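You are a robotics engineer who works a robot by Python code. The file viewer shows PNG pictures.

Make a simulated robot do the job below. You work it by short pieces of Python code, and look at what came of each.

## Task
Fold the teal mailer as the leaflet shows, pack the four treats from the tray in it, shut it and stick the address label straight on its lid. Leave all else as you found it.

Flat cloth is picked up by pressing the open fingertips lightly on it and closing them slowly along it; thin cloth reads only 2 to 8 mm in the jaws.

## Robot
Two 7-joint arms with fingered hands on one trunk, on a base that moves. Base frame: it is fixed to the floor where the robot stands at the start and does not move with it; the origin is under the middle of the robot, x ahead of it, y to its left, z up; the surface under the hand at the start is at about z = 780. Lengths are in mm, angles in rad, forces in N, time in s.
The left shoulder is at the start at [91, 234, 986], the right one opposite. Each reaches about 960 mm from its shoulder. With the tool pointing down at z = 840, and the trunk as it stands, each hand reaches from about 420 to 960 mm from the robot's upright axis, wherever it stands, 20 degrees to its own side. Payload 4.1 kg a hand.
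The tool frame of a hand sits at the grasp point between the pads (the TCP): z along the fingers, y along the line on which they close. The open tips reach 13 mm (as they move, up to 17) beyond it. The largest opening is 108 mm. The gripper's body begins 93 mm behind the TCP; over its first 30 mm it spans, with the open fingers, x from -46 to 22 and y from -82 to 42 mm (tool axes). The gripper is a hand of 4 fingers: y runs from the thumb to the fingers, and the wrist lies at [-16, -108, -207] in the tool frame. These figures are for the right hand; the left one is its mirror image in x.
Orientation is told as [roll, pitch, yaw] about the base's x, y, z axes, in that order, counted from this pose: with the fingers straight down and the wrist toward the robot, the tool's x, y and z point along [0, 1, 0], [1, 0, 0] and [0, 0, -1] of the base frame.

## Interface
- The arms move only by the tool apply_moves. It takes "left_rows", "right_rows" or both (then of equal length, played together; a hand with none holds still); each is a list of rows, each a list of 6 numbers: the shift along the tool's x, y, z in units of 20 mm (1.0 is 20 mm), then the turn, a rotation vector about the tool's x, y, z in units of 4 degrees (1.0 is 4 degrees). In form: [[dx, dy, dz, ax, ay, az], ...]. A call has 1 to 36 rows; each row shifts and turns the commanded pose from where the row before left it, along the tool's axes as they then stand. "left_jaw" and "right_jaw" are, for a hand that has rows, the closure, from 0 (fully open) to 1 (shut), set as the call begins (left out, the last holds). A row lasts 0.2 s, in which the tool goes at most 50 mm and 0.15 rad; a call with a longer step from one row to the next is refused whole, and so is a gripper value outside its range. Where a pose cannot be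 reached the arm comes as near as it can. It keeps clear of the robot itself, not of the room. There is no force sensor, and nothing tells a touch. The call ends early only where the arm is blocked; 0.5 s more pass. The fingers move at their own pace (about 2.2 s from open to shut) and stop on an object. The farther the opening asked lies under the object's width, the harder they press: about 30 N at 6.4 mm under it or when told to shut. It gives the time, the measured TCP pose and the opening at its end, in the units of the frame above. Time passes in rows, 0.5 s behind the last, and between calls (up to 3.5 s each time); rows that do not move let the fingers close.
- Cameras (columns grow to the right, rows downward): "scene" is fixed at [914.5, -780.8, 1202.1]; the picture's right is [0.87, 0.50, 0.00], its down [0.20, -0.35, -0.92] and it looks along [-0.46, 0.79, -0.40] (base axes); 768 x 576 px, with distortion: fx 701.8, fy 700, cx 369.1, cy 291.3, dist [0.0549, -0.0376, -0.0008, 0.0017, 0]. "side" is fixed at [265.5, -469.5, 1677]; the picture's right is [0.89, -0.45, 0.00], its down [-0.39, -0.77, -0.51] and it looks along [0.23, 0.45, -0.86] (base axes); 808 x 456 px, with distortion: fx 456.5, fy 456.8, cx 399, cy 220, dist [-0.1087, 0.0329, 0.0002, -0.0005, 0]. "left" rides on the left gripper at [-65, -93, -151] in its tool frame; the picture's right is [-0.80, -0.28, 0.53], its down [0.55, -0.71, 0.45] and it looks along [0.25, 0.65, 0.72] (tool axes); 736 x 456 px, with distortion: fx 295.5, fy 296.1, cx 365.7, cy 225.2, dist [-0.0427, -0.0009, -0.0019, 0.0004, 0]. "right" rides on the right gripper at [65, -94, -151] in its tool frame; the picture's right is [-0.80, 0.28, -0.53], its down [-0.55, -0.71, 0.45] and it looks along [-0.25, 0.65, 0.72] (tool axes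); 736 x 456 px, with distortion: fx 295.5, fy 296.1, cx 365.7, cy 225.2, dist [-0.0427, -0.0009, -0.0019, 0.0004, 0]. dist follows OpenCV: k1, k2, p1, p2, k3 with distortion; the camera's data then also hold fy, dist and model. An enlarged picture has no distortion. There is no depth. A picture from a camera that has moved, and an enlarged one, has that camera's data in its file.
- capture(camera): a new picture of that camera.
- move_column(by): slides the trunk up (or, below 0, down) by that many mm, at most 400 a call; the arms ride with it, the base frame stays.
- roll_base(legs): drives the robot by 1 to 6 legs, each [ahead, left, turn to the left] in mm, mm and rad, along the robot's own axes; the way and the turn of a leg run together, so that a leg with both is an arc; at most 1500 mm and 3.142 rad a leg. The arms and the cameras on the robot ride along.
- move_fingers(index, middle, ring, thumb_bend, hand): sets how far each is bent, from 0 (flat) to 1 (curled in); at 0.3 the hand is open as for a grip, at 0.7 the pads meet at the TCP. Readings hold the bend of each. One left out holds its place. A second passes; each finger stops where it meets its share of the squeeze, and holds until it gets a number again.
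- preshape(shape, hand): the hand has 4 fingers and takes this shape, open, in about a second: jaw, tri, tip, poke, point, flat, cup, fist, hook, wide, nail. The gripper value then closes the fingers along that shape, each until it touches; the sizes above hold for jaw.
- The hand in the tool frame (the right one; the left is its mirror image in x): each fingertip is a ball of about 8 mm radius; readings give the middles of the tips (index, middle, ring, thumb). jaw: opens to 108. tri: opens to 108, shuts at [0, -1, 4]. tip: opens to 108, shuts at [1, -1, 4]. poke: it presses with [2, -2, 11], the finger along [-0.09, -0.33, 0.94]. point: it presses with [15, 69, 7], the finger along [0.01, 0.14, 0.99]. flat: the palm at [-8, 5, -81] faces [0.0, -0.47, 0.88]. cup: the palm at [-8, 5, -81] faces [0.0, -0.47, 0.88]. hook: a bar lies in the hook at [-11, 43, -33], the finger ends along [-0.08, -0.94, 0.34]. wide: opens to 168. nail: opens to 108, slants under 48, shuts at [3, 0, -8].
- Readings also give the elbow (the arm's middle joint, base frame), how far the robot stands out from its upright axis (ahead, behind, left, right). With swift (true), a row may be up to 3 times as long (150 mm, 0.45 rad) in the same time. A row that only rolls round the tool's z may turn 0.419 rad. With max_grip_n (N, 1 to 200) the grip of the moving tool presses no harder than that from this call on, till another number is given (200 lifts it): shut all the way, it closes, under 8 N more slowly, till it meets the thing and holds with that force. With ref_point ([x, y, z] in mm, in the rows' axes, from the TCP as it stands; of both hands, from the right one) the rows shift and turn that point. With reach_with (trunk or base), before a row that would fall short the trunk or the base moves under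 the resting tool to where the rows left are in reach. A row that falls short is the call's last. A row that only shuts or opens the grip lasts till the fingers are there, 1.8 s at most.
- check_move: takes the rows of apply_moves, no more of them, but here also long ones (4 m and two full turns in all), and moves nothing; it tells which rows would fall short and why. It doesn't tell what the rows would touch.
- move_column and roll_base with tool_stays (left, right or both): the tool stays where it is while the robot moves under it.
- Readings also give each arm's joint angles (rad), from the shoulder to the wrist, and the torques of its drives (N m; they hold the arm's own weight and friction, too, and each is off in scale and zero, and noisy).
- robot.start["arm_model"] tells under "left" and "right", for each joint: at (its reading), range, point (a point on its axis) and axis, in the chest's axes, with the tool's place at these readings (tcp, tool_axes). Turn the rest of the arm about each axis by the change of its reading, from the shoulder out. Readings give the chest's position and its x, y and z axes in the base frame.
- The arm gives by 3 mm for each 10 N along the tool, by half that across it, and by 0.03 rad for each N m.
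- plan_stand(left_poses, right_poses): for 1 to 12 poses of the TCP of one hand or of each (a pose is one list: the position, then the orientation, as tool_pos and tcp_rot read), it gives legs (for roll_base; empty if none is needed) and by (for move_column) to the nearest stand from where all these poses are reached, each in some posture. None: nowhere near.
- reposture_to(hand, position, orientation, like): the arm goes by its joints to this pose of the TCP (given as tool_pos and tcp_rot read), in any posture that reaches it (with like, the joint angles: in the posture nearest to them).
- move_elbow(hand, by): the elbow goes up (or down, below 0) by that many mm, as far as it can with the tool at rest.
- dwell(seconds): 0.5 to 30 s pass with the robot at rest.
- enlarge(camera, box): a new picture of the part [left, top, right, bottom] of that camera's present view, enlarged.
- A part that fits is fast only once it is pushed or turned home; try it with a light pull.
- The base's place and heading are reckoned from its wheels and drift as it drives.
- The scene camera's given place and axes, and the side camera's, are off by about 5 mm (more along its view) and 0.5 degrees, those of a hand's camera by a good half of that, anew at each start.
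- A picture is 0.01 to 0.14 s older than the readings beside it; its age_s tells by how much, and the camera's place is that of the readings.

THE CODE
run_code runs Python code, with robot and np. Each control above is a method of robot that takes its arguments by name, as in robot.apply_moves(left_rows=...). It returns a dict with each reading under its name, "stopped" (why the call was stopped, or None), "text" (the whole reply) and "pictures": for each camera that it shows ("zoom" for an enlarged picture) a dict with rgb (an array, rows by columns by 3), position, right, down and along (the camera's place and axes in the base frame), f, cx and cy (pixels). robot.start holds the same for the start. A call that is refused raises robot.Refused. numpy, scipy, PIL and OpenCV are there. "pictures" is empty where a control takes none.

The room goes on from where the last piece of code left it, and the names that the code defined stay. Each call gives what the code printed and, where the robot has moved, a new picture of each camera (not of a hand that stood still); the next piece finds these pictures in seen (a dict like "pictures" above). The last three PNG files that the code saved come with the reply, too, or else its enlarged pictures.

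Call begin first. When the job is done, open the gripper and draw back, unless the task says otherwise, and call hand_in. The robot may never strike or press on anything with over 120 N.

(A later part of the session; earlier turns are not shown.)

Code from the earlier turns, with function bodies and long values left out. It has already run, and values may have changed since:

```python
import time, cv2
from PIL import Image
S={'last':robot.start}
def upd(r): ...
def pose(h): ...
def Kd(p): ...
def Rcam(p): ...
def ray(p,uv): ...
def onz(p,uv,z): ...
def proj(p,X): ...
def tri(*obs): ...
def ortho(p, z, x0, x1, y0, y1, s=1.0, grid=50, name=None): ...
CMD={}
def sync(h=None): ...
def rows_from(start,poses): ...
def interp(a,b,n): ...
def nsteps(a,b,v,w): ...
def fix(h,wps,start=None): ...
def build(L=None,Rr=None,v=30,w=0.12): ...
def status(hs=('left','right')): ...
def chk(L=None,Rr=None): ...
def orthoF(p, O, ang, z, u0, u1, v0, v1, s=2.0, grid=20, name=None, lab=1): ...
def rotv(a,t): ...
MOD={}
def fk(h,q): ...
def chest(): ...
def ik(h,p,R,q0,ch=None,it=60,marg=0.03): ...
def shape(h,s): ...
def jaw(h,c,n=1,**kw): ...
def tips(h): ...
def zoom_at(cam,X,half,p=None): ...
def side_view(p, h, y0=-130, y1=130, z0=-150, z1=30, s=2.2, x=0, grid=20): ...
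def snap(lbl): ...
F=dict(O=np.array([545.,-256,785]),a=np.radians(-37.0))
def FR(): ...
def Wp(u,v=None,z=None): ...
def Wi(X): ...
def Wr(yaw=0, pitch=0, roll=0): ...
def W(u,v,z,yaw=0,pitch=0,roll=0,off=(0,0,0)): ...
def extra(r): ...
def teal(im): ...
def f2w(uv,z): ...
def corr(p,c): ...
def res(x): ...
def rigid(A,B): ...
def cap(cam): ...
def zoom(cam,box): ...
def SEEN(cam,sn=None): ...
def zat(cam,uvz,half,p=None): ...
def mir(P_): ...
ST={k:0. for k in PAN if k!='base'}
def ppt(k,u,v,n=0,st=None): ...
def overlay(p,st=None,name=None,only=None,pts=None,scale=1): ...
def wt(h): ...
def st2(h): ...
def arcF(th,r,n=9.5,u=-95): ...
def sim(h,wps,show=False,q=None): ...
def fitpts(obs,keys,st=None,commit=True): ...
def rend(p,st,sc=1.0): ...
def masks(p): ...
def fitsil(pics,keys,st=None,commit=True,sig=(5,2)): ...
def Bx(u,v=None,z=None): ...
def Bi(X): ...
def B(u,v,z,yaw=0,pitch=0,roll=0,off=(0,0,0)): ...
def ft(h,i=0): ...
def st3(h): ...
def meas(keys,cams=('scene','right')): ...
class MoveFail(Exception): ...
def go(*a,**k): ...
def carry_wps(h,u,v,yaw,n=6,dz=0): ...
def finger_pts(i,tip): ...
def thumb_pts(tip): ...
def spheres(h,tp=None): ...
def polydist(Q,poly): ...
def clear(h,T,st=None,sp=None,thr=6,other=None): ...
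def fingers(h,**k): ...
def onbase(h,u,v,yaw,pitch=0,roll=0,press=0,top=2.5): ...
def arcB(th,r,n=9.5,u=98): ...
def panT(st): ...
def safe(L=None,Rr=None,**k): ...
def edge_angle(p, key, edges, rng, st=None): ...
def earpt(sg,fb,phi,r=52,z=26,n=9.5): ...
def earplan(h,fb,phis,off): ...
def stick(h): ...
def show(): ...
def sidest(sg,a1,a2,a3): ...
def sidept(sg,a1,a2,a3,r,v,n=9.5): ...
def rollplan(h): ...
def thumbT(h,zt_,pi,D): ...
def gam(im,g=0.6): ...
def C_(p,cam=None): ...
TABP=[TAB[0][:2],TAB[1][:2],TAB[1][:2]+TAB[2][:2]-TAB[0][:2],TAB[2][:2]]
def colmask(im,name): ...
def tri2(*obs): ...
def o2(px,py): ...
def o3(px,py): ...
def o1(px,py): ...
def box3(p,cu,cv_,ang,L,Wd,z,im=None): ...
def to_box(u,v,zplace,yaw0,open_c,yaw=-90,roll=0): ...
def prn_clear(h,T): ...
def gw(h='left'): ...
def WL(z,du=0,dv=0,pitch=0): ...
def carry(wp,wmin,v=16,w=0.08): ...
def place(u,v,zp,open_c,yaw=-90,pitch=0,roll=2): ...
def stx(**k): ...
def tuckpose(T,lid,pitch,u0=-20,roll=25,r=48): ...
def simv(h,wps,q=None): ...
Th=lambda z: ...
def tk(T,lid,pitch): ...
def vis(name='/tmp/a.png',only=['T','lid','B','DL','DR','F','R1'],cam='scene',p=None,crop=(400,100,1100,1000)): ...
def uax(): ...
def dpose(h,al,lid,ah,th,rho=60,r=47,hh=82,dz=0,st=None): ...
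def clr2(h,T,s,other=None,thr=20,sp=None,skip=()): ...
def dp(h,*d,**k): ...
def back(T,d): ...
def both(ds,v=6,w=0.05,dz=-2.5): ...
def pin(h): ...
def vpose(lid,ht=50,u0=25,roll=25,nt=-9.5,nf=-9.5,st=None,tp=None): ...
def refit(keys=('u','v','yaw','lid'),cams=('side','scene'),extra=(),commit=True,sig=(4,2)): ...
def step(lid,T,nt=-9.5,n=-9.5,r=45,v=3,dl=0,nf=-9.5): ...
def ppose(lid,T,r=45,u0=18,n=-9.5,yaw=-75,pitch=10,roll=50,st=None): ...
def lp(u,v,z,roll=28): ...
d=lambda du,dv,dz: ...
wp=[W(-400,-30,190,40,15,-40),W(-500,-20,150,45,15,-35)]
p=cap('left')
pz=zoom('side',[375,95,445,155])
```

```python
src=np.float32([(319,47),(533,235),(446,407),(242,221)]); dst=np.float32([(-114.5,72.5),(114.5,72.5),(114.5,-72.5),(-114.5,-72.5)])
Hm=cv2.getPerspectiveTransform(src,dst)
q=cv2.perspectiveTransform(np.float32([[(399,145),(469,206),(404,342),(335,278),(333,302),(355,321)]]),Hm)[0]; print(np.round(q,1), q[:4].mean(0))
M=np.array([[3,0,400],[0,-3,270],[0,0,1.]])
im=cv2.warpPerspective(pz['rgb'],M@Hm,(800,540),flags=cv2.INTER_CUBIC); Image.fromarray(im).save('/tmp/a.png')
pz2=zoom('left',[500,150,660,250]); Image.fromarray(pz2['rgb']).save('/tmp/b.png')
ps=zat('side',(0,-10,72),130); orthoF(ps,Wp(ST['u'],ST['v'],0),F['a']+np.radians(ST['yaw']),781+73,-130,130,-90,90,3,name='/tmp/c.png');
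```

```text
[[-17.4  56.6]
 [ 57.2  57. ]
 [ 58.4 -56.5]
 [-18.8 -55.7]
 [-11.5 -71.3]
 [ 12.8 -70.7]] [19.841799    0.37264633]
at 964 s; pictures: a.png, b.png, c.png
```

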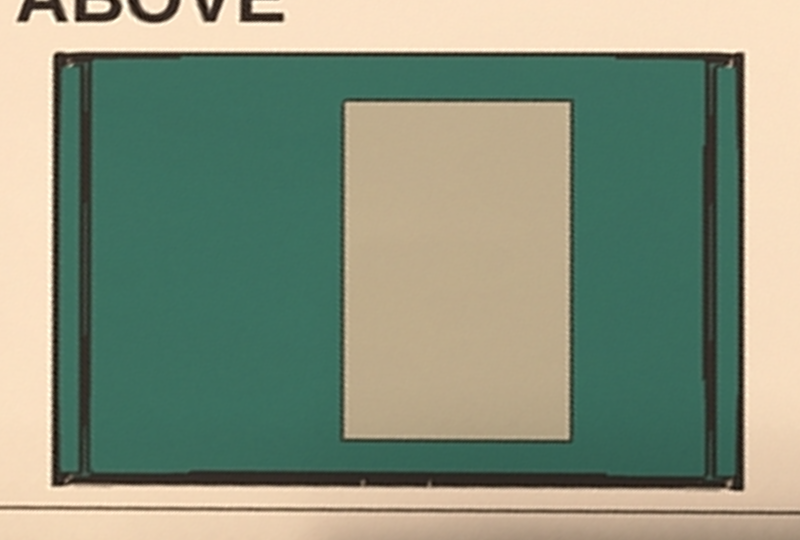

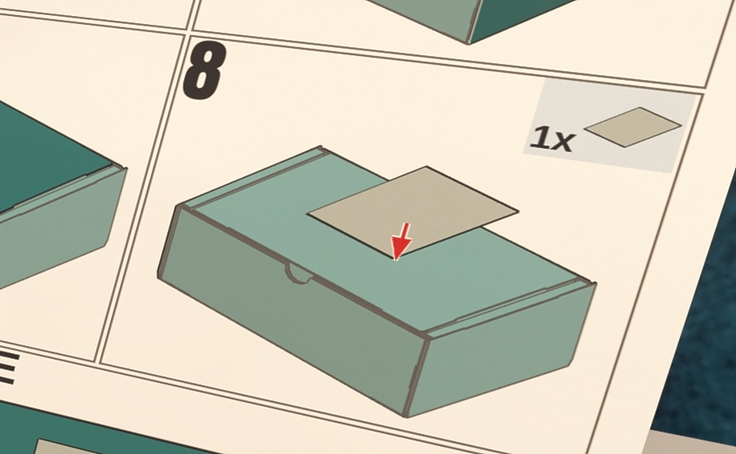

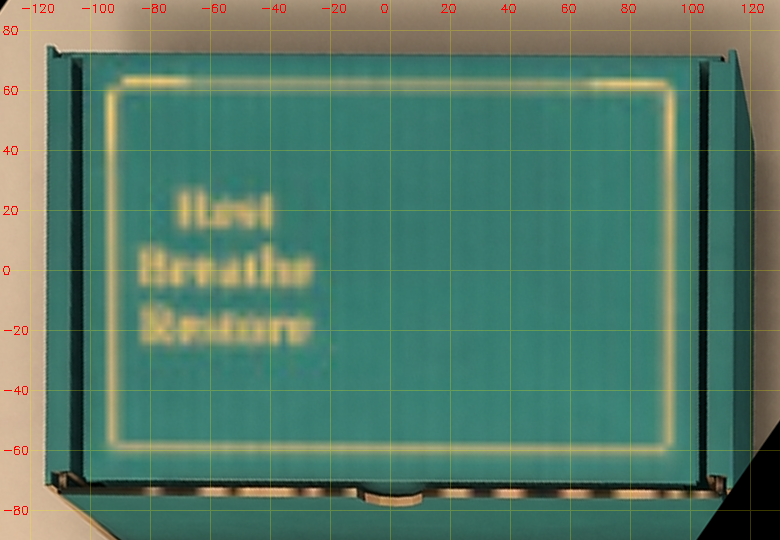

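```python
pS=zat('scene',(-355,10,70),70); Image.fromarray(gam(pS['rgb'])).save('/tmp/a.png')
pD=zat('side',(-355,10,70),90); orthoF(pD,F['O'],F['a'],781+77,-440,-270,-80,130,3.5,name='/tmp/b.png')
wp=[W(-450,-110,150,10,25,-40),W(-430,-120,70,-10,35,-55)]
for T in wp: print(clr2('left',T,ST,sp=spheres('left'),thr=40))
simv('left',wp)
```

```text
thT/table:38
   [-450. -110.  150.] err 0.1 margin 0.43 j7 [-0.2   1.4  -0.09  1.79 -0.57  0.23  2.5 ] [[-613.0, -624.0, 263.0], [-626.0, -519.0, 231.0], [-565.0, -294.0, 238.0]]
   [-430. -120.   70.] err 0.0 margin 0.56 j7 [ 0.08  0.92 -0.07  1.25 -0.57  1.09  2.13] [[-538.0, -557.0, 105.0], [-583.0, -463.0, 68.0], [-632.0, -236.0, 94.0]]
at 964 s; pictures: a.png, b.png
```

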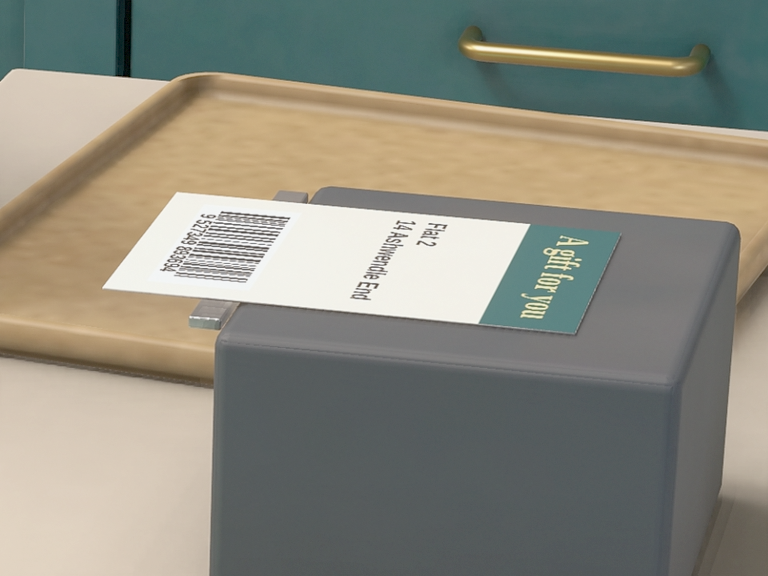

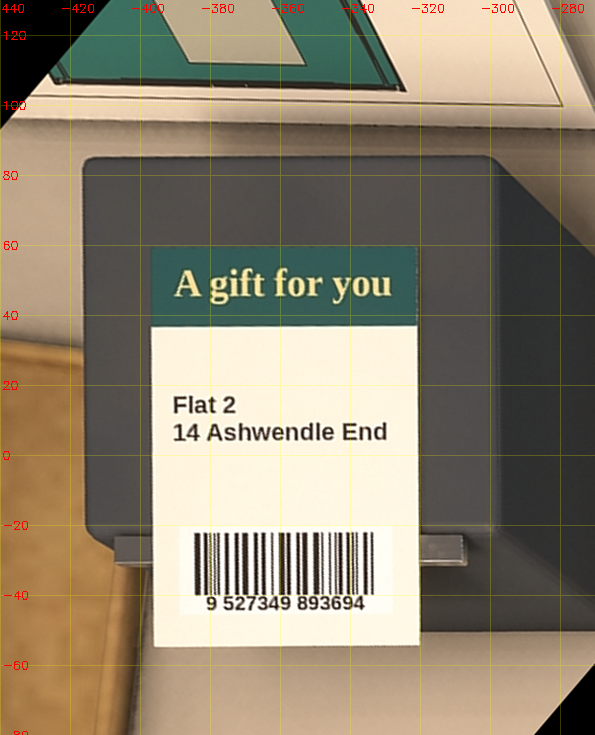

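```python
cS=[(103,289),(176,192),(622,232),(576,335)]
cW=[(-320,-54.3),(-396,-54.7),(-397,59.3),(-321,59.7)]
LC=[]
for a,b in zip(cS,cW):
    uvD=proj(pD,Wp(b[0],b[1],77))[0]
    try:
        X=tri([(pS,a),(pD,uvD)])
    except Exception as e:
        print(e); break
    print(X if not isinstance(X,tuple) else (np.round(Wi(X[0]),1),X[1:]))
```

```text
tuple indices must be integers or slices, not str
at 964 s; pictures: none, as the robot has not moved
```

```python
LC=[]
for a,b in zip(cS,cW):
    X,e=tri((pS,a),(pD,proj(pD,Wp(b[0],b[1],77))[0])); LC.append(Wi(X)); print(np.round(Wi(X),1),np.round(e,1))
LC=np.array(LC); print(LC.mean(0))
for yw,pit in ((-15,68),(-30,65),(-30,60)):
    G=W(-358,-42,76,yw,pit,0,off=(0,0,4)); Pl=B(20,-44,91,yw,pit-9,0,off=(0,0,4))
    print(yw,pit,clr2('left',G,ST,thr=30),'|',clr2('left',Pl,stx(lid=94,T=88),thr=15))
    simv('left',[W(-420,-110,170,0,30,-20),back(G,50),G,(G[0]+[0,0,50],G[1]),(Pl[0]+[0,0,40],Pl[1]),Pl])
```

```text
[-321.2  -53.4   75.4] [0.3 0.3]
[-397.2  -53.9   75.5] [0.2 0.2]
[-398.    60.2   75.8] [0.3 0.3]
[-322.    60.7   75.6] [0.2 0.2]
[-359.58603047    3.40124935   75.5663084 ]
-15 68 midT/printer:10 idxT/printer:15 midD/printer:16 thT/printer:20 idxD/printer:20 midM/printer:24 thD/printer:27 | thT/lid:2 thD/lid:4 thD/T:6 thM/F:7 thD/F:7 thT/T:9 thM/lid:9
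   [-420. -110.  170.] err 0.0 margin 0.46 j7 [-0.16  1.65 -0.23  1.95 -0.68 -0.05  2.53] [[-619.0, -603.0, 356.0], [-617.0, -501.0, 314.0], [-506.0, -298.0, 279.0]]
   [-371.  -90.   96.] err 0.1 margin 0.51 j7 [-0.05  0.23  0.35  1.77 -1.21  0.56  1.59] [[-334.0, -604.0, -36.0], [-376.0, -502.0, -41.0], [-447.0, -311.0, 73.0]]
   [-359.  -46.   77.] err 0.0 margin 0.59 j2 [ 0.05  0.19  0.34  1.64 -1.2   0.57  1.5 ] [[-318.0, -563.0, -37.0], [-357.0, -461.0, -48.0], [-435.0, -266.0, 55.0]]
   [-359.  -46.  127.] err 0.0 margin 0.64 j2 [ 0.05  0.3   0.29  1.74 -1.29  0.47  1.71] [[-358.0, -562.0, -25.0], [-391.0, -457.0, -23.0], [-435.0, -266.0, 105.0]]
   [ 14. -59. 133.] err 0.1 margin 0.09 j2 [ 0.07 -0.31 -0.06  1.99 -2.59  0.55  2.36] [[-115.0, -557.0, -25.0], [-111.0, -449.0, -3.0], [-83.0, -271.0, 147.0]]
   [ 14. -59.  93.] err 0.0 margin 0.13 j2 [ 0.04 -0.23 -0.12  1.9  -2.5   0.42  2.34] [[-145.0, -568.0, -35.0], [-133.0, -459.0, -24.0], [-83.0, -271.0, 107.0]]
-30 65 midT/printer:8 midD/printer:13 idxT/printer:17 thT/printer:20 idxD/printer:22 midM/printer:22 thD/printer:27 | thT/lid:2 thD/lid:4 thD/T:7 thM/F:9 thD/F:9 thT/T:9 thM/lid:10
   [-420. -110.  170.] err 0.0 margin 0.46 j7 [-0.16  1.65 -0.23  1.95 -0.68 -0.05  2.53] [[-619.0, -603.0, 356.0], [-617.0, -501.0, 314.0], [-506.0, -298.0, 279.0]]
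   [-382.  -84.   99.] err 0.0 margin 0.53 j7 [ 0.01  0.46  0.3   1.61 -1.01  0.76  1.6 ] [[-412.0, -582.0, -4.0], [-453.0, -480.0, -14.0], [-513.0, -278.0, 88.0]]
   [-360.  -45.   78.] err 0.0 margin 0.81 j2 [ 0.09  0.41  0.25  1.51 -1.03  0.75  1.53] [[-393.0, -548.0, -9.0], [-429.0, -445.0, -25.0], [-490.0, -239.0, 67.0]]
   [-360.  -45.  128.] err 0.0 margin 0.85 j2 [ 0.1   0.49  0.23  1.6  -1.07  0.68  1.68] [[-420.0, -544.0, 5.0], [-452.0, -439.0, 2.0], [-490.0, -239.0, 117.0]]
   [ 14. -58. 133.] err 0.0 margin 0.38 j7 [ 0.25  0.08 -0.15  1.93 -2.37  0.62  2.63] [[-255.0, -487.0, -28.0], [-231.0, -384.0, 4.0], [-135.0, -237.0, 159.0]]
   [ 14. -58.  93.] err 0.0 margin 0.39 j7 [ 0.22  0.16 -0.24  1.86 -2.31  0.46  2.6 ] [[-284.0, -497.0, -28.0], [-252.0, -393.0, -11.0], [-135.0, -237.0, 119.0]]
-30 60 midT/printer:7 midD/printer:12 idxT/printer:16 idxD/printer:20 thT/printer:21 midM/printer:21 thD/printer:27 | thT/lid:3 thD/lid:5 thD/T:8 thT/T:9 thD/F:11 thM/F:11 thM/lid:12
   [-420. -110.  170.] err 0.0 margin 0.46 j7 [-0.16  1.65 -0.23  1.95 -0.68 -0.05  2.53] [[-619.0, -603.0, 356.0], [-617.0, -501.0, 314.0], [-506.0, -298.0, 279.0]]
   [-381.  -82.  103.] err 0.1 margin 0.52 j7 [-0.01  0.56  0.23  1.65 -1.05  0.68  1.71] [[-445.0, -587.0, 14.0], [-480.0, -483.0, 7.0], [-512.0, -276.0, 113.0]]
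   [-360.  -45.   78.] err 0.0 margin 0.90 j2 [ 0.07  0.5   0.19  1.55 -1.07  0.68  1.64] [[-423.0, -554.0, 5.0], [-455.0, -449.0, -8.0], [-490.0, -239.0, 88.0]]
   [-360.  -45.  128.] err 0.0 margin 0.88 j4 [ 0.09  0.6   0.17  1.63 -1.1   0.61  1.8 ] [[-454.0, -550.0, 25.0], [-480.0, -443.0, 23.0], [-490.0, -239.0, 138.0]]
   [ 14. -58. 134.] err 0.0 margin 0.24 j7 [ 0.29  0.09 -0.14  1.97 -2.48  0.76  2.76] [[-259.0, -470.0, -22.0], [-235.0, -370.0, 18.0], [-133.0, -235.0, 180.0]]
   [ 14. -58.  94.] err 0.0 margin 0.25 j7 [ 0.25  0.15 -0.21  1.9  -2.44  0.61  2.75] [[-283.0, -484.0, -25.0], [-252.0, -382.0, 2.0], [-133.0, -235.0, 140.0]]
at 964 s; pictures: none, as the robot has not moved
```

```python
GY,GP=-22,63
G=W(-361,-42,75,GY,GP,0,off=(0,0,4))
wp=[W(-430,-110,170,0,30,-20),back(G,70)]
simv('left',wp); safe(L=wp,v=20,w=0.1,lj=0.72)
print(S['last']['left_elbow'] if 'left_elbow' in S['last'] else [k for k in S['last'] if 'elbow' in k]); st3('left')
```

```text
[-430. -110.  170.] err 0.1 margin 0.46 j7 [-0.19  1.63 -0.18  1.92 -0.7  -0.01  2.52] [[-619.0, -608.0, 348.0], [-620.0, -505.0, 309.0], [-516.0, -298.0, 279.0]]
   [-386. -103.  109.] err 0.1 margin 0.52 j7 [-0.08  0.46  0.29  1.77 -1.13  0.58  1.73] [[-413.0, -618.0, -6.0], [-449.0, -513.0, -9.0], [-488.0, -314.0, 106.0]]
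[-140.2, 53.1, 790.2]
left tcp [-370.7 -130.1  110.1] err [3.9 0.5 1.5] tips [[-358.8, -119.6, 127.2], [-376.4, -113.2, 128.3], [-411.3, -177.7, 130.7], [-373.6, -136.9, 88.0]] w 27.9 q [-0.12  0.54  0.2   1.8  -0.98  0.46  1.61]
at 968 s; pictures: scene, left, side
```

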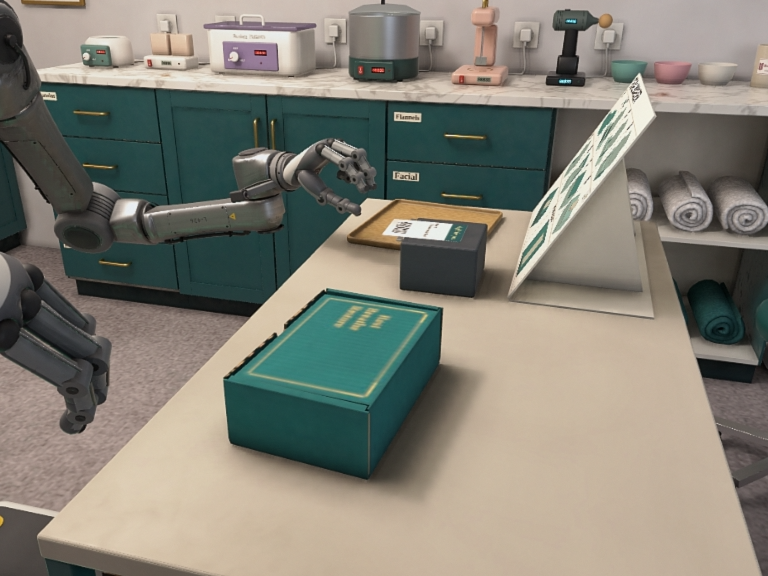

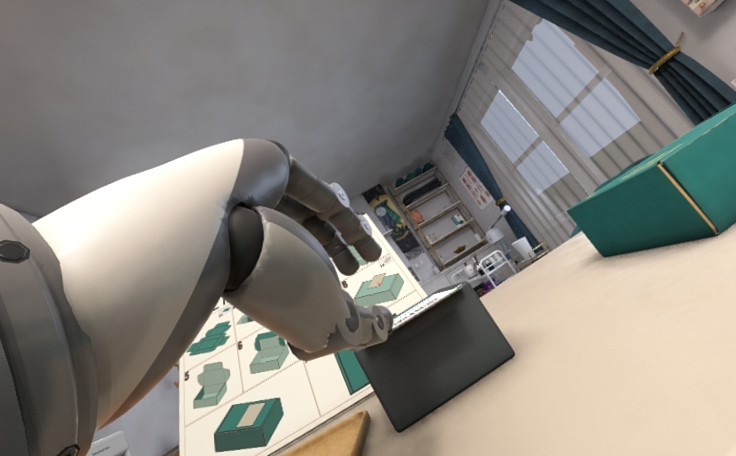

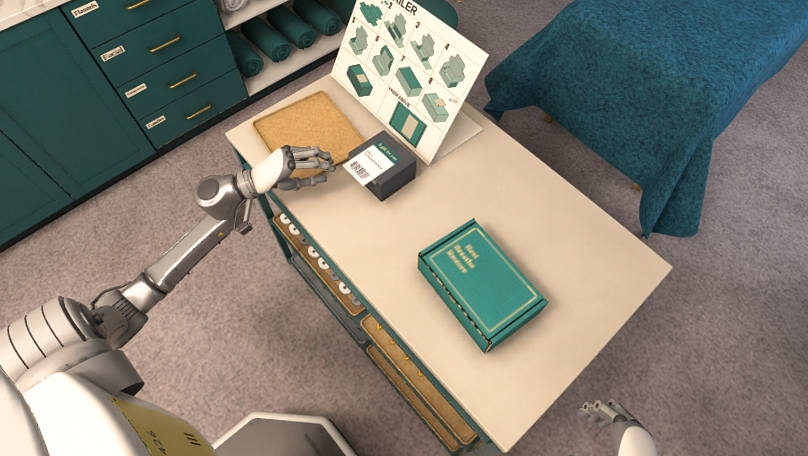

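```python
def armpts(h,q=None):
    q=np.array(S['last'][h+'_joint angles'] if q is None else q); c,C=chest(); x,X,pts,axs=fk(h,q); return (C@pts.T).T+c,(C@axs.T).T
P,A=armpts('left'); print(np.round(Wi(P)),np.round(Wi(P[5]+A[5]*100)-Wi(P[5])))
p=zat('scene',(-480,-310,80),130); im=np.ascontiguousarray(p['rgb']).copy()
for k in (-80,-40,0,40,80):
    q=proj(p,P[5]+A[5]*k)[0]; cv2.circle(im,(int(q[0]),int(q[1])),4,(255,255,0) if k>0 else (255,0,0),-1)
Image.fromarray(im).save('/tmp/a.png')
```

```text
[[-160. -615.  337.]
 [-234. -618.  337.]
 [-292. -632.  239.]
 [-434. -633.   10.]
 [-461. -526.    3.]
 [-482. -318.  108.]
 [-463. -267.  118.]] [  2.  18. -98.]
at 968 s; pictures: a.png
```

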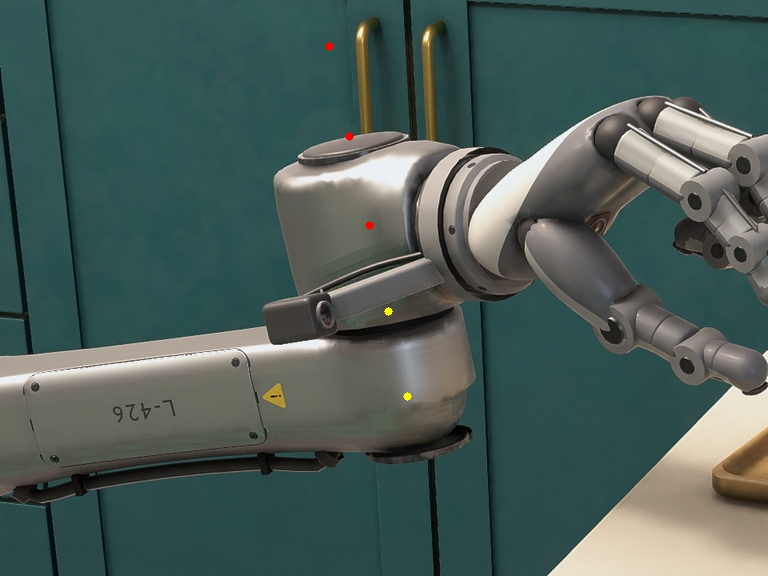

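```python
def fa_clear(h,q):
    P,A=armpts(h,q); best=1e9
    pts=[(P[5]+A[5]*k,42) for k in (-30,0,30,68)]+[(P[5]+A[5]*62+(P[4]-P[5])*t,38) for t in (0.2,0.4,0.6,0.8)]
    X=Wi(np.array([p for p,_ in pts])); r=np.array([x for _,x in pts])
    d=np.hypot(polydist(X,TABP),np.maximum(X[:,2],0))-r
    return round(float(d.min()),1),np.round(Wi(P[5]+A[5]*68))
def simfa(h,wps,q=None):
    q=np.array(S['last'][h+'_joint angles'] if q is None else q); cur=CMD[h]; rng=MOD[h]['rng']
    for T in wps:
        worst=0; mm=9; fc=1e9
        for s in interp(cur,T,max(1,nsteps(cur,T,30,0.12))):
            q,e,a,pts=ik(h,*s,q,it=25); worst=max(worst,e+a*200); mm=min(mm,np.minimum(q-rng[:,0],rng[:,1]-q).min()); fc=min(fc,fa_clear(h,q)[0])
        cur=T; print('  ',np.round(Wi(T[0])),'err %.1f margin %.2f forearm %.0f'%(worst,mm,fc),np.round(q,2),fa_clear(h,q)[1])
Pl=B(20,-44,91,GY,GP-9,0,off=(0,0,4))
wpl=[G,(G[0]+[0,0,50],G[1]),(Pl[0]+[0,0,40],Pl[1]),Pl]
simfa('left',wpl)
r=upd(robot.move_elbow(hand='left',by=200)); st3('left'); print(np.round(Wi(np.array(r['left_elbow']))))
simfa('left',wpl)
```

```text
[-362.  -45.   77.] err 0.0 margin 0.79 forearm 7 [ 0.03  0.46  0.14  1.61 -0.98  0.49  1.51] [-457. -246.    7.]
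   [-362.  -45.  127.] err 0.0 margin 0.81 forearm 15 [ 0.04  0.58  0.1   1.7  -1.02  0.39  1.68] [-467. -242.   58.]
   [ 14. -59. 133.] err 0.1 margin 0.49 forearm 34 [ 0.69  0.67 -1.14  2.   -0.67 -0.85  1.55] [-106. -255.   99.]
   [ 14. -59.  93.] err 0.0 margin 0.55 forearm 40 [ 0.62  0.64 -1.13  1.92 -0.79 -0.77  1.62] [-110. -253.   59.]
left tcp [-371.1 -130.3  110.1] err [3.5 0.4 1.5] tips [[-359.2, -119.8, 127.2], [-376.7, -113.3, 128.3], [-412.0, -177.7, 130.6], [-374.0, -137.0, 88.0]] w 27.9 q [-0.2   0.85 -0.08  2.09  0.64  0.08  0.17]
[-519. -656.   86.]
   [-362.  -45.   77.] err 0.0 margin 0.49 forearm 49 [-0.03  0.79 -0.21  1.91  0.65  0.1   0.12] [-402. -280.   66.]
   [-362.  -45.  127.] err 0.0 margin 0.51 forearm 72 [-0.01  0.8  -0.12  2.01  0.65 -0.03  0.16] [-402. -279.  114.]
   [ 14. -59. 133.] err 0.0 margin 0.32 forearm 98 [ 0.19 -0.06 -0.48  2.09 -0.08 -0.7   0.1 ] [ -48. -287.  161.]
   [ 14. -59.  93.] err 0.0 margin 0.34 forearm 95 [ 0.13 -0.06 -0.49  2.03 -0.07 -0.58  0.07] [ -48. -287.  123.]
at 970 s; pictures: scene, side
```

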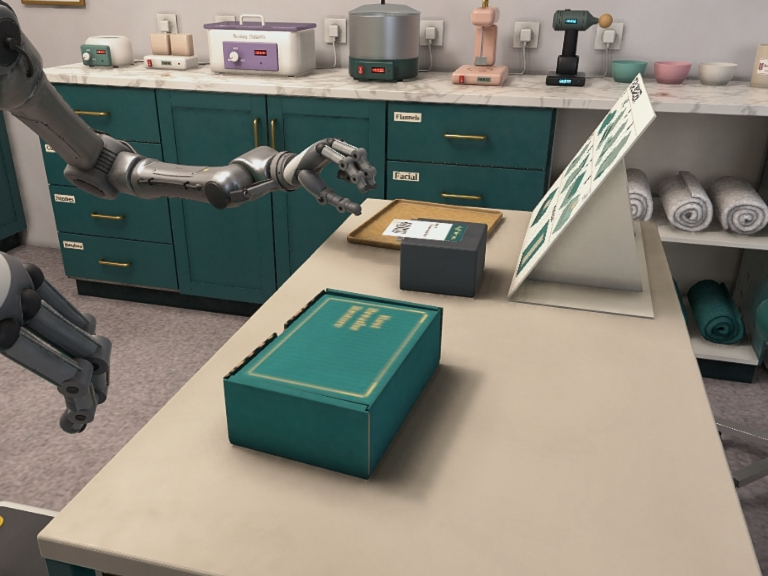

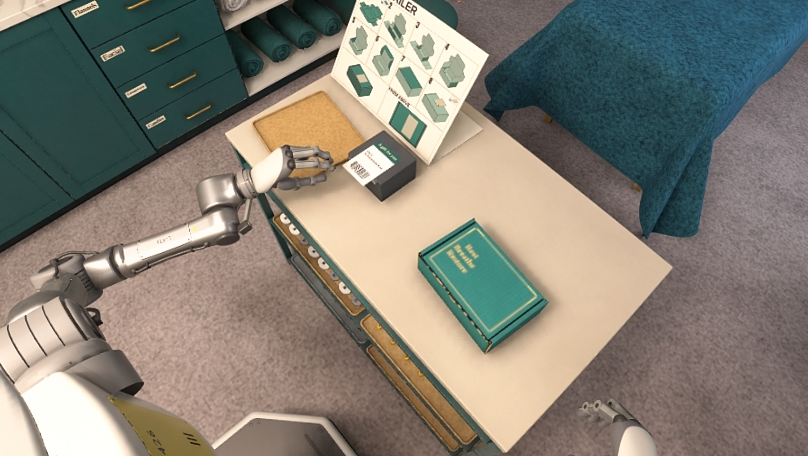

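```python
G=W(-362.5,-43,74.3,GY,GP,0,off=(0,0,4))
go(L=[back(G,30)],v=10); print(fa_clear('left',S['last']['left_joint angles']))
go(L=[G],v=6); print(fa_clear('left',S['last']['left_joint angles'])); print(np.round(wt('left'),1), np.round(Wi(pose('left')[0])-Wi(CMD['left'][0]),1))
pS=zat('scene',(-358,-40,72),55); Image.fromarray(gam(pS['rgb'])).save('/tmp/a.png')
pL=zoom('left',[300,190,520,380]); Image.fromarray(gam(pL['rgb'])).save('/tmp/b.png')
```

```text
(78.5, array([-408., -307.,   79.]))
(53.7, array([-399., -284.,   67.]))
[[-349.8  -36.9   94.3]
 [-366.6  -28.8   95.4]
 [-407.9  -89.4   97.7]
 [-366.2  -52.7   55.1]] [1.1 0.1 1.1]
at 973 s; pictures: scene, left, side, a.png, b.png
```

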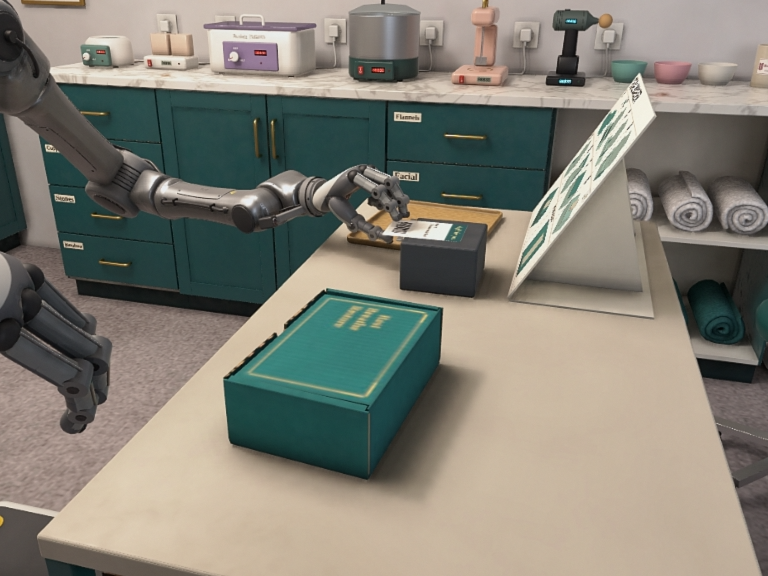

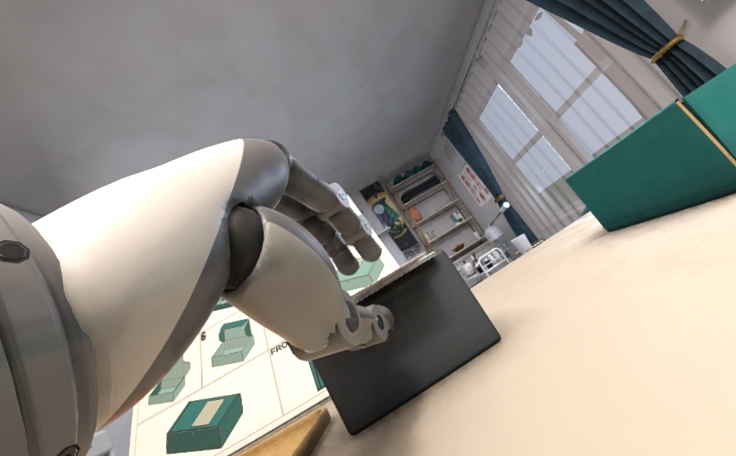

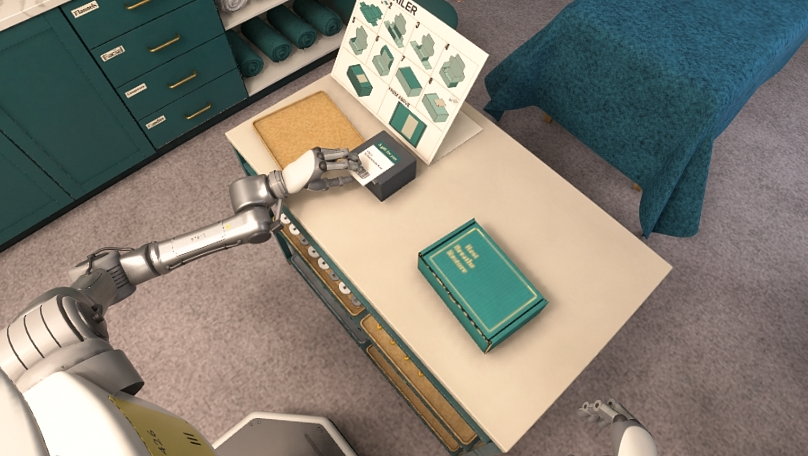

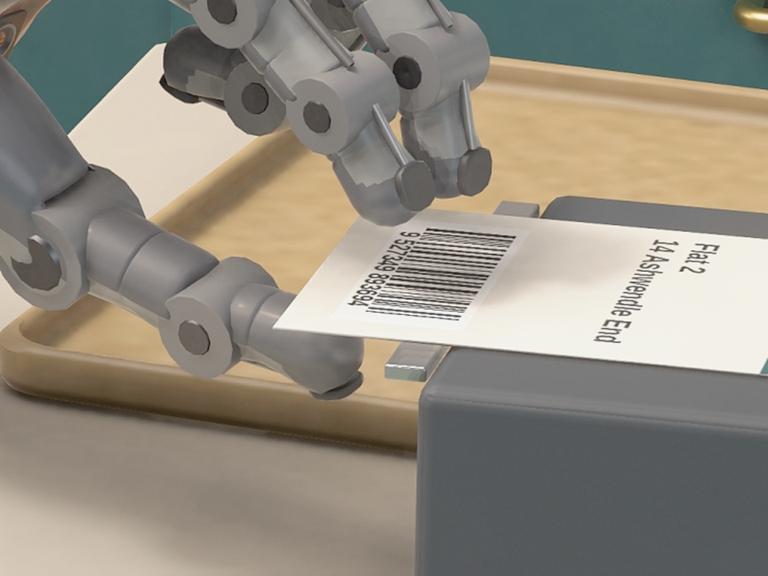

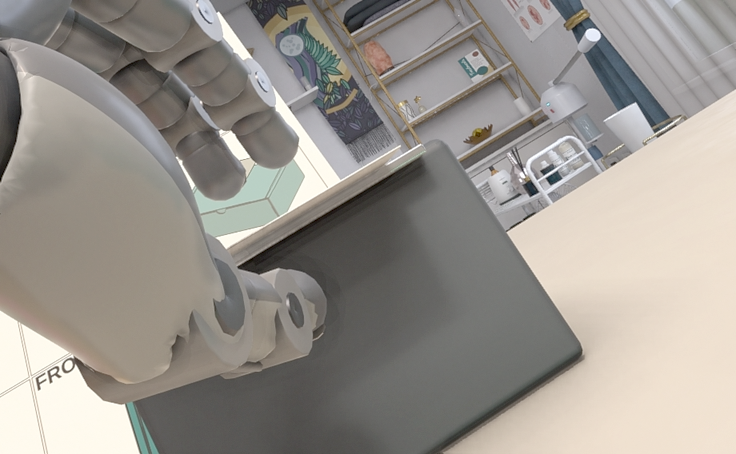

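```python
G=W(-362,-42,74.6,GY,GP,0,off=(0,0,4)); go(L=[G],v=2)
jaw('left',1.0,n=7,max_grip_n=12); print(np.round(wt('left'),1), np.round(Wi(pose('left')[0])-Wi(CMD['left'][0]),1),gw())
pS=zat('scene',(-358,-10,72),75); Image.fromarray(gam(pS['rgb'])).save('/tmp/a.png')
go(L=[W(-362,-42,81,GY,GP,0,off=(0,0,4))],v=2); print(np.round(wt('left'),1), np.round(Wi(pose('left')[0])-Wi(CMD['left'][0]),1),gw())
pS=zat('scene',(-358,-10,72),75); Image.fromarray(gam(pS['rgb'])).save('/tmp/b.png')
```

```text
[[-349.6  -43.4   79.7]
 [-367.9  -37.8   80.3]
 [-409.6  -96.3  105.4]
 [-361.   -47.4   68. ]] [ 2.6 -0.3  0.7] 0.0
[[-349.9  -44.7   86. ]
 [-366.8  -37.9   87.3]
 [-409.7  -96.5  112.6]
 [-361.   -47.8   75. ]] [ 2.6 -0.7  1.3] 0.0
at 978 s; pictures: scene, left, side, a.png, b.png
```

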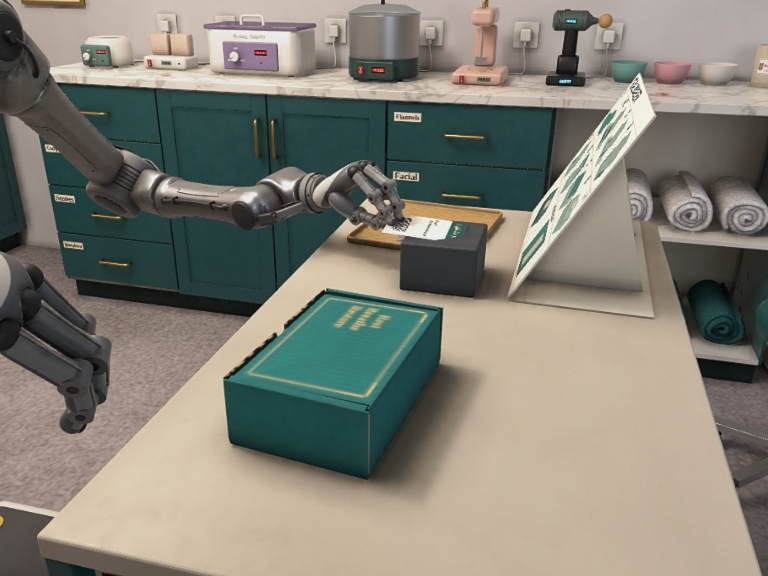

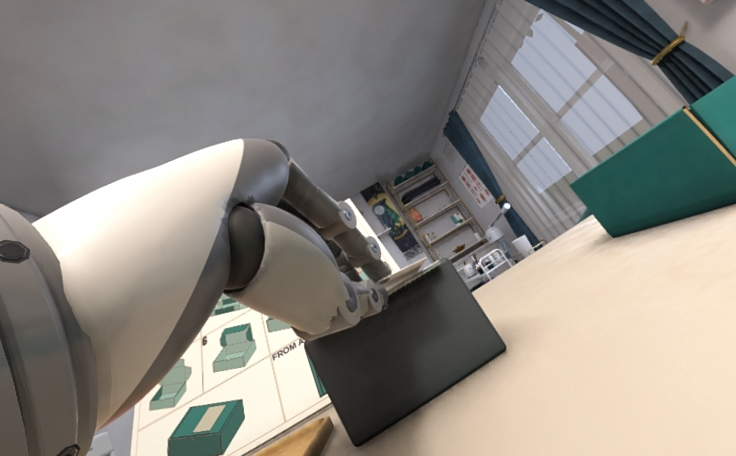

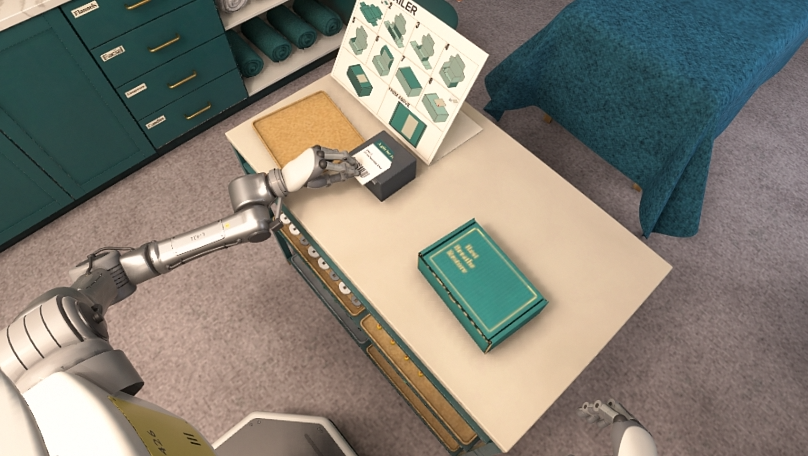

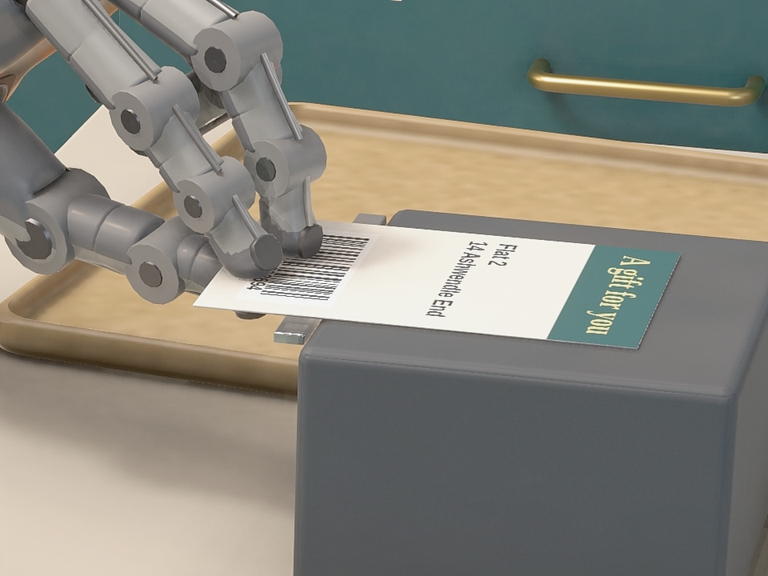

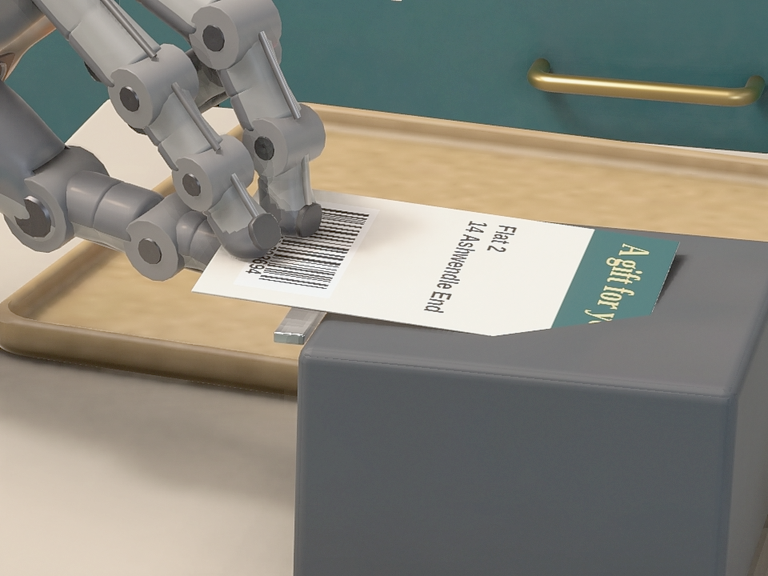

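```python
go(L=[W(-362,-44,100,GY,GP,0,off=(0,0,4))],v=3)
pS=zat('scene',(-358,-10,85),75); Image.fromarray(gam(pS['rgb'])).save('/tmp/a.png')
go(L=[W(-362,-50,135,GY,GP,0,off=(0,0,4))],v=5); print(np.round(wt('left'),1), np.round(Wi(pose('left')[0])-Wi(CMD['left'][0]),1),gw())
pS=zat('scene',(-358,-10,115),75); Image.fromarray(gam(pS['rgb'])).save('/tmp/b.png')
pD=zat('side',(-358,-10,115),75); Image.fromarray(pD['rgb']).save('/tmp/c.png')
```

```text
[[-348.7  -51.6  138.3]
 [-367.1  -44.6  139.3]
 [-408.9 -104.6  165.9]
 [-359.5  -56.2  130.3]] [ 3.3 -0.8  0.4] 0.0
at 982 s; pictures: scene, left, side, a.png, b.png, c.png
```

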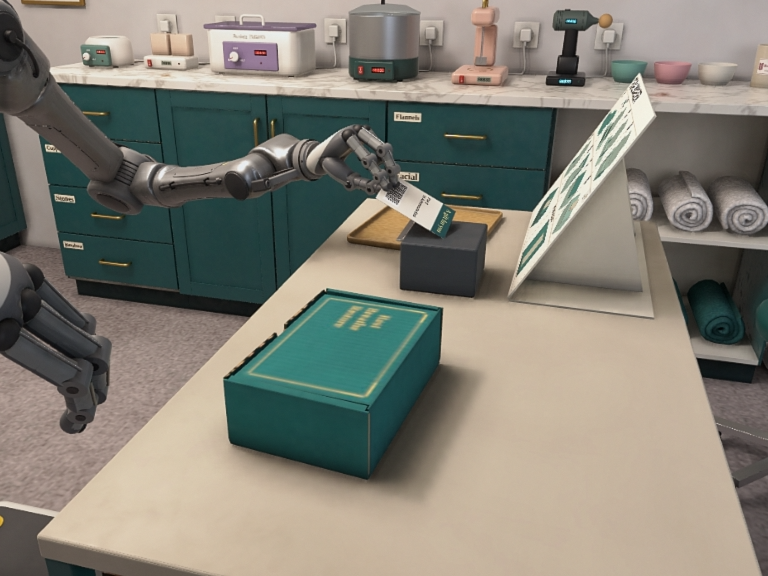

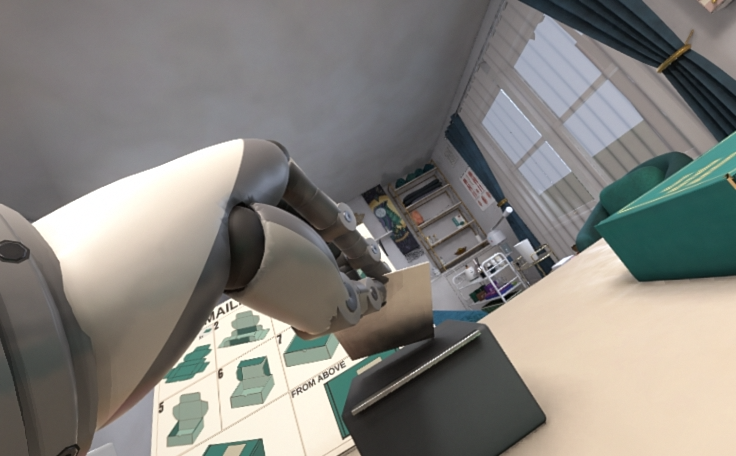

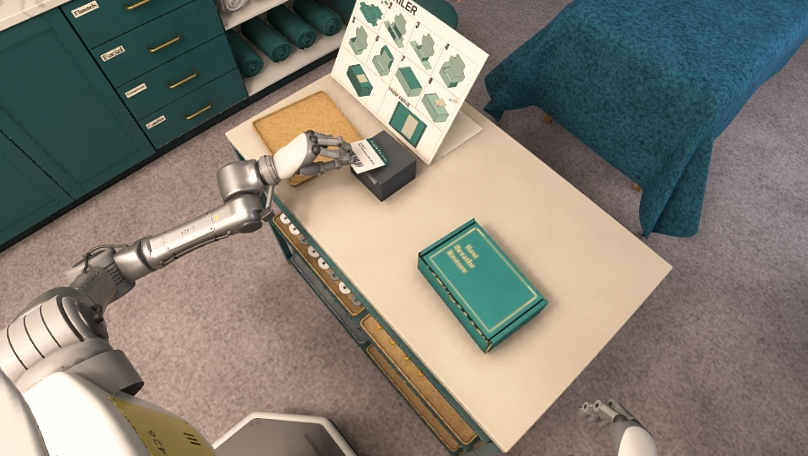

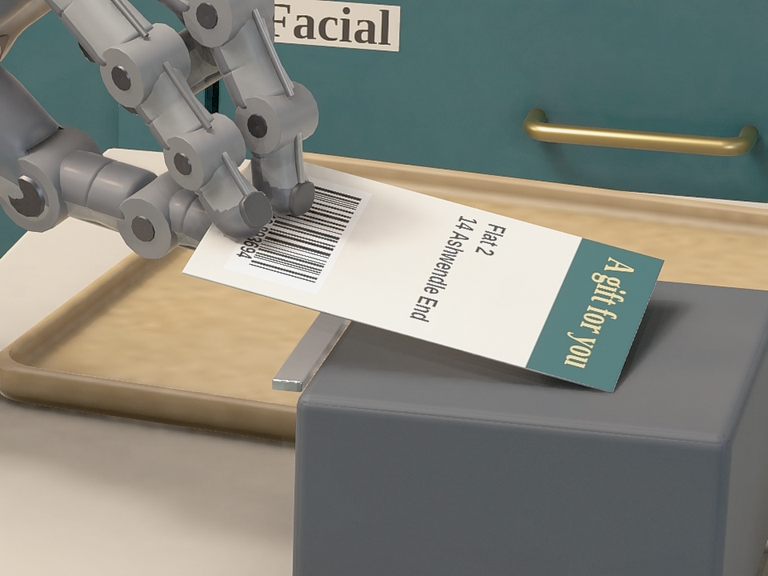

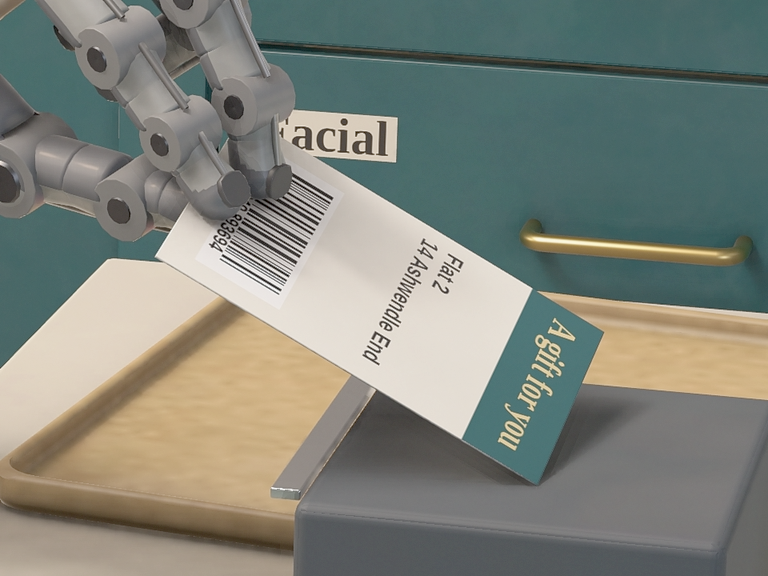

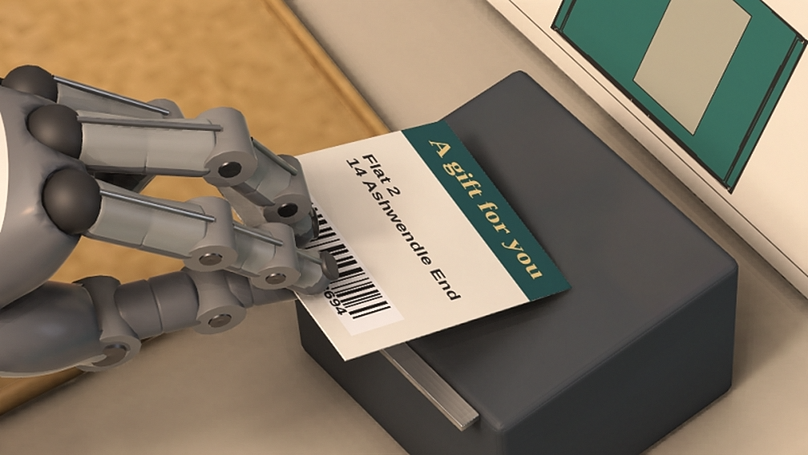

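```python
go(L=[W(-362,-52,160,GY,GP,0,off=(0,0,4))],v=4); print(np.round(wt('left'),1),S['last']['left_fingertips'])
pS=zat('scene',(-358,-20,130),75); Image.fromarray(gam(pS['rgb'])).save('/tmp/a.png')
upd(robot.dwell(seconds=2)); print(np.round(wt('left'),1),S['last']['left_fingertips'])
pS=zat('scene',(-358,-20,130),75); Image.fromarray(gam(pS['rgb'])).save('/tmp/b.png')
pL=zoom('left',[300,220,500,380]); Image.fromarray(gam(pL['rgb'])).save('/tmp/c.png')
```

```text
[[-349.3  -53.4  164.5]
 [-365.9  -46.5  166.6]
 [-408.9 -106.5  192.8]
 [-359.1  -57.6  155.7]] [[-9.1, 3.3, 5.5], [8.9, 5.2, 4.9], [27.0, -3.9, -70.8], [-1.5, -8.0, 2.8]]
[[-349.4  -53.4  164.4]
 [-367.8  -46.8  166.2]
 [-409.  -106.6  192.7]
 [-360.1  -57.5  155.8]] [[-9.1, 3.3, 5.5], [10.4, 4.6, 4.2], [27.0, -3.9, -70.8], [-0.7, -7.9, 2.5]]
at 986 s; pictures: scene, left, side, a.png, b.png, c.png
```

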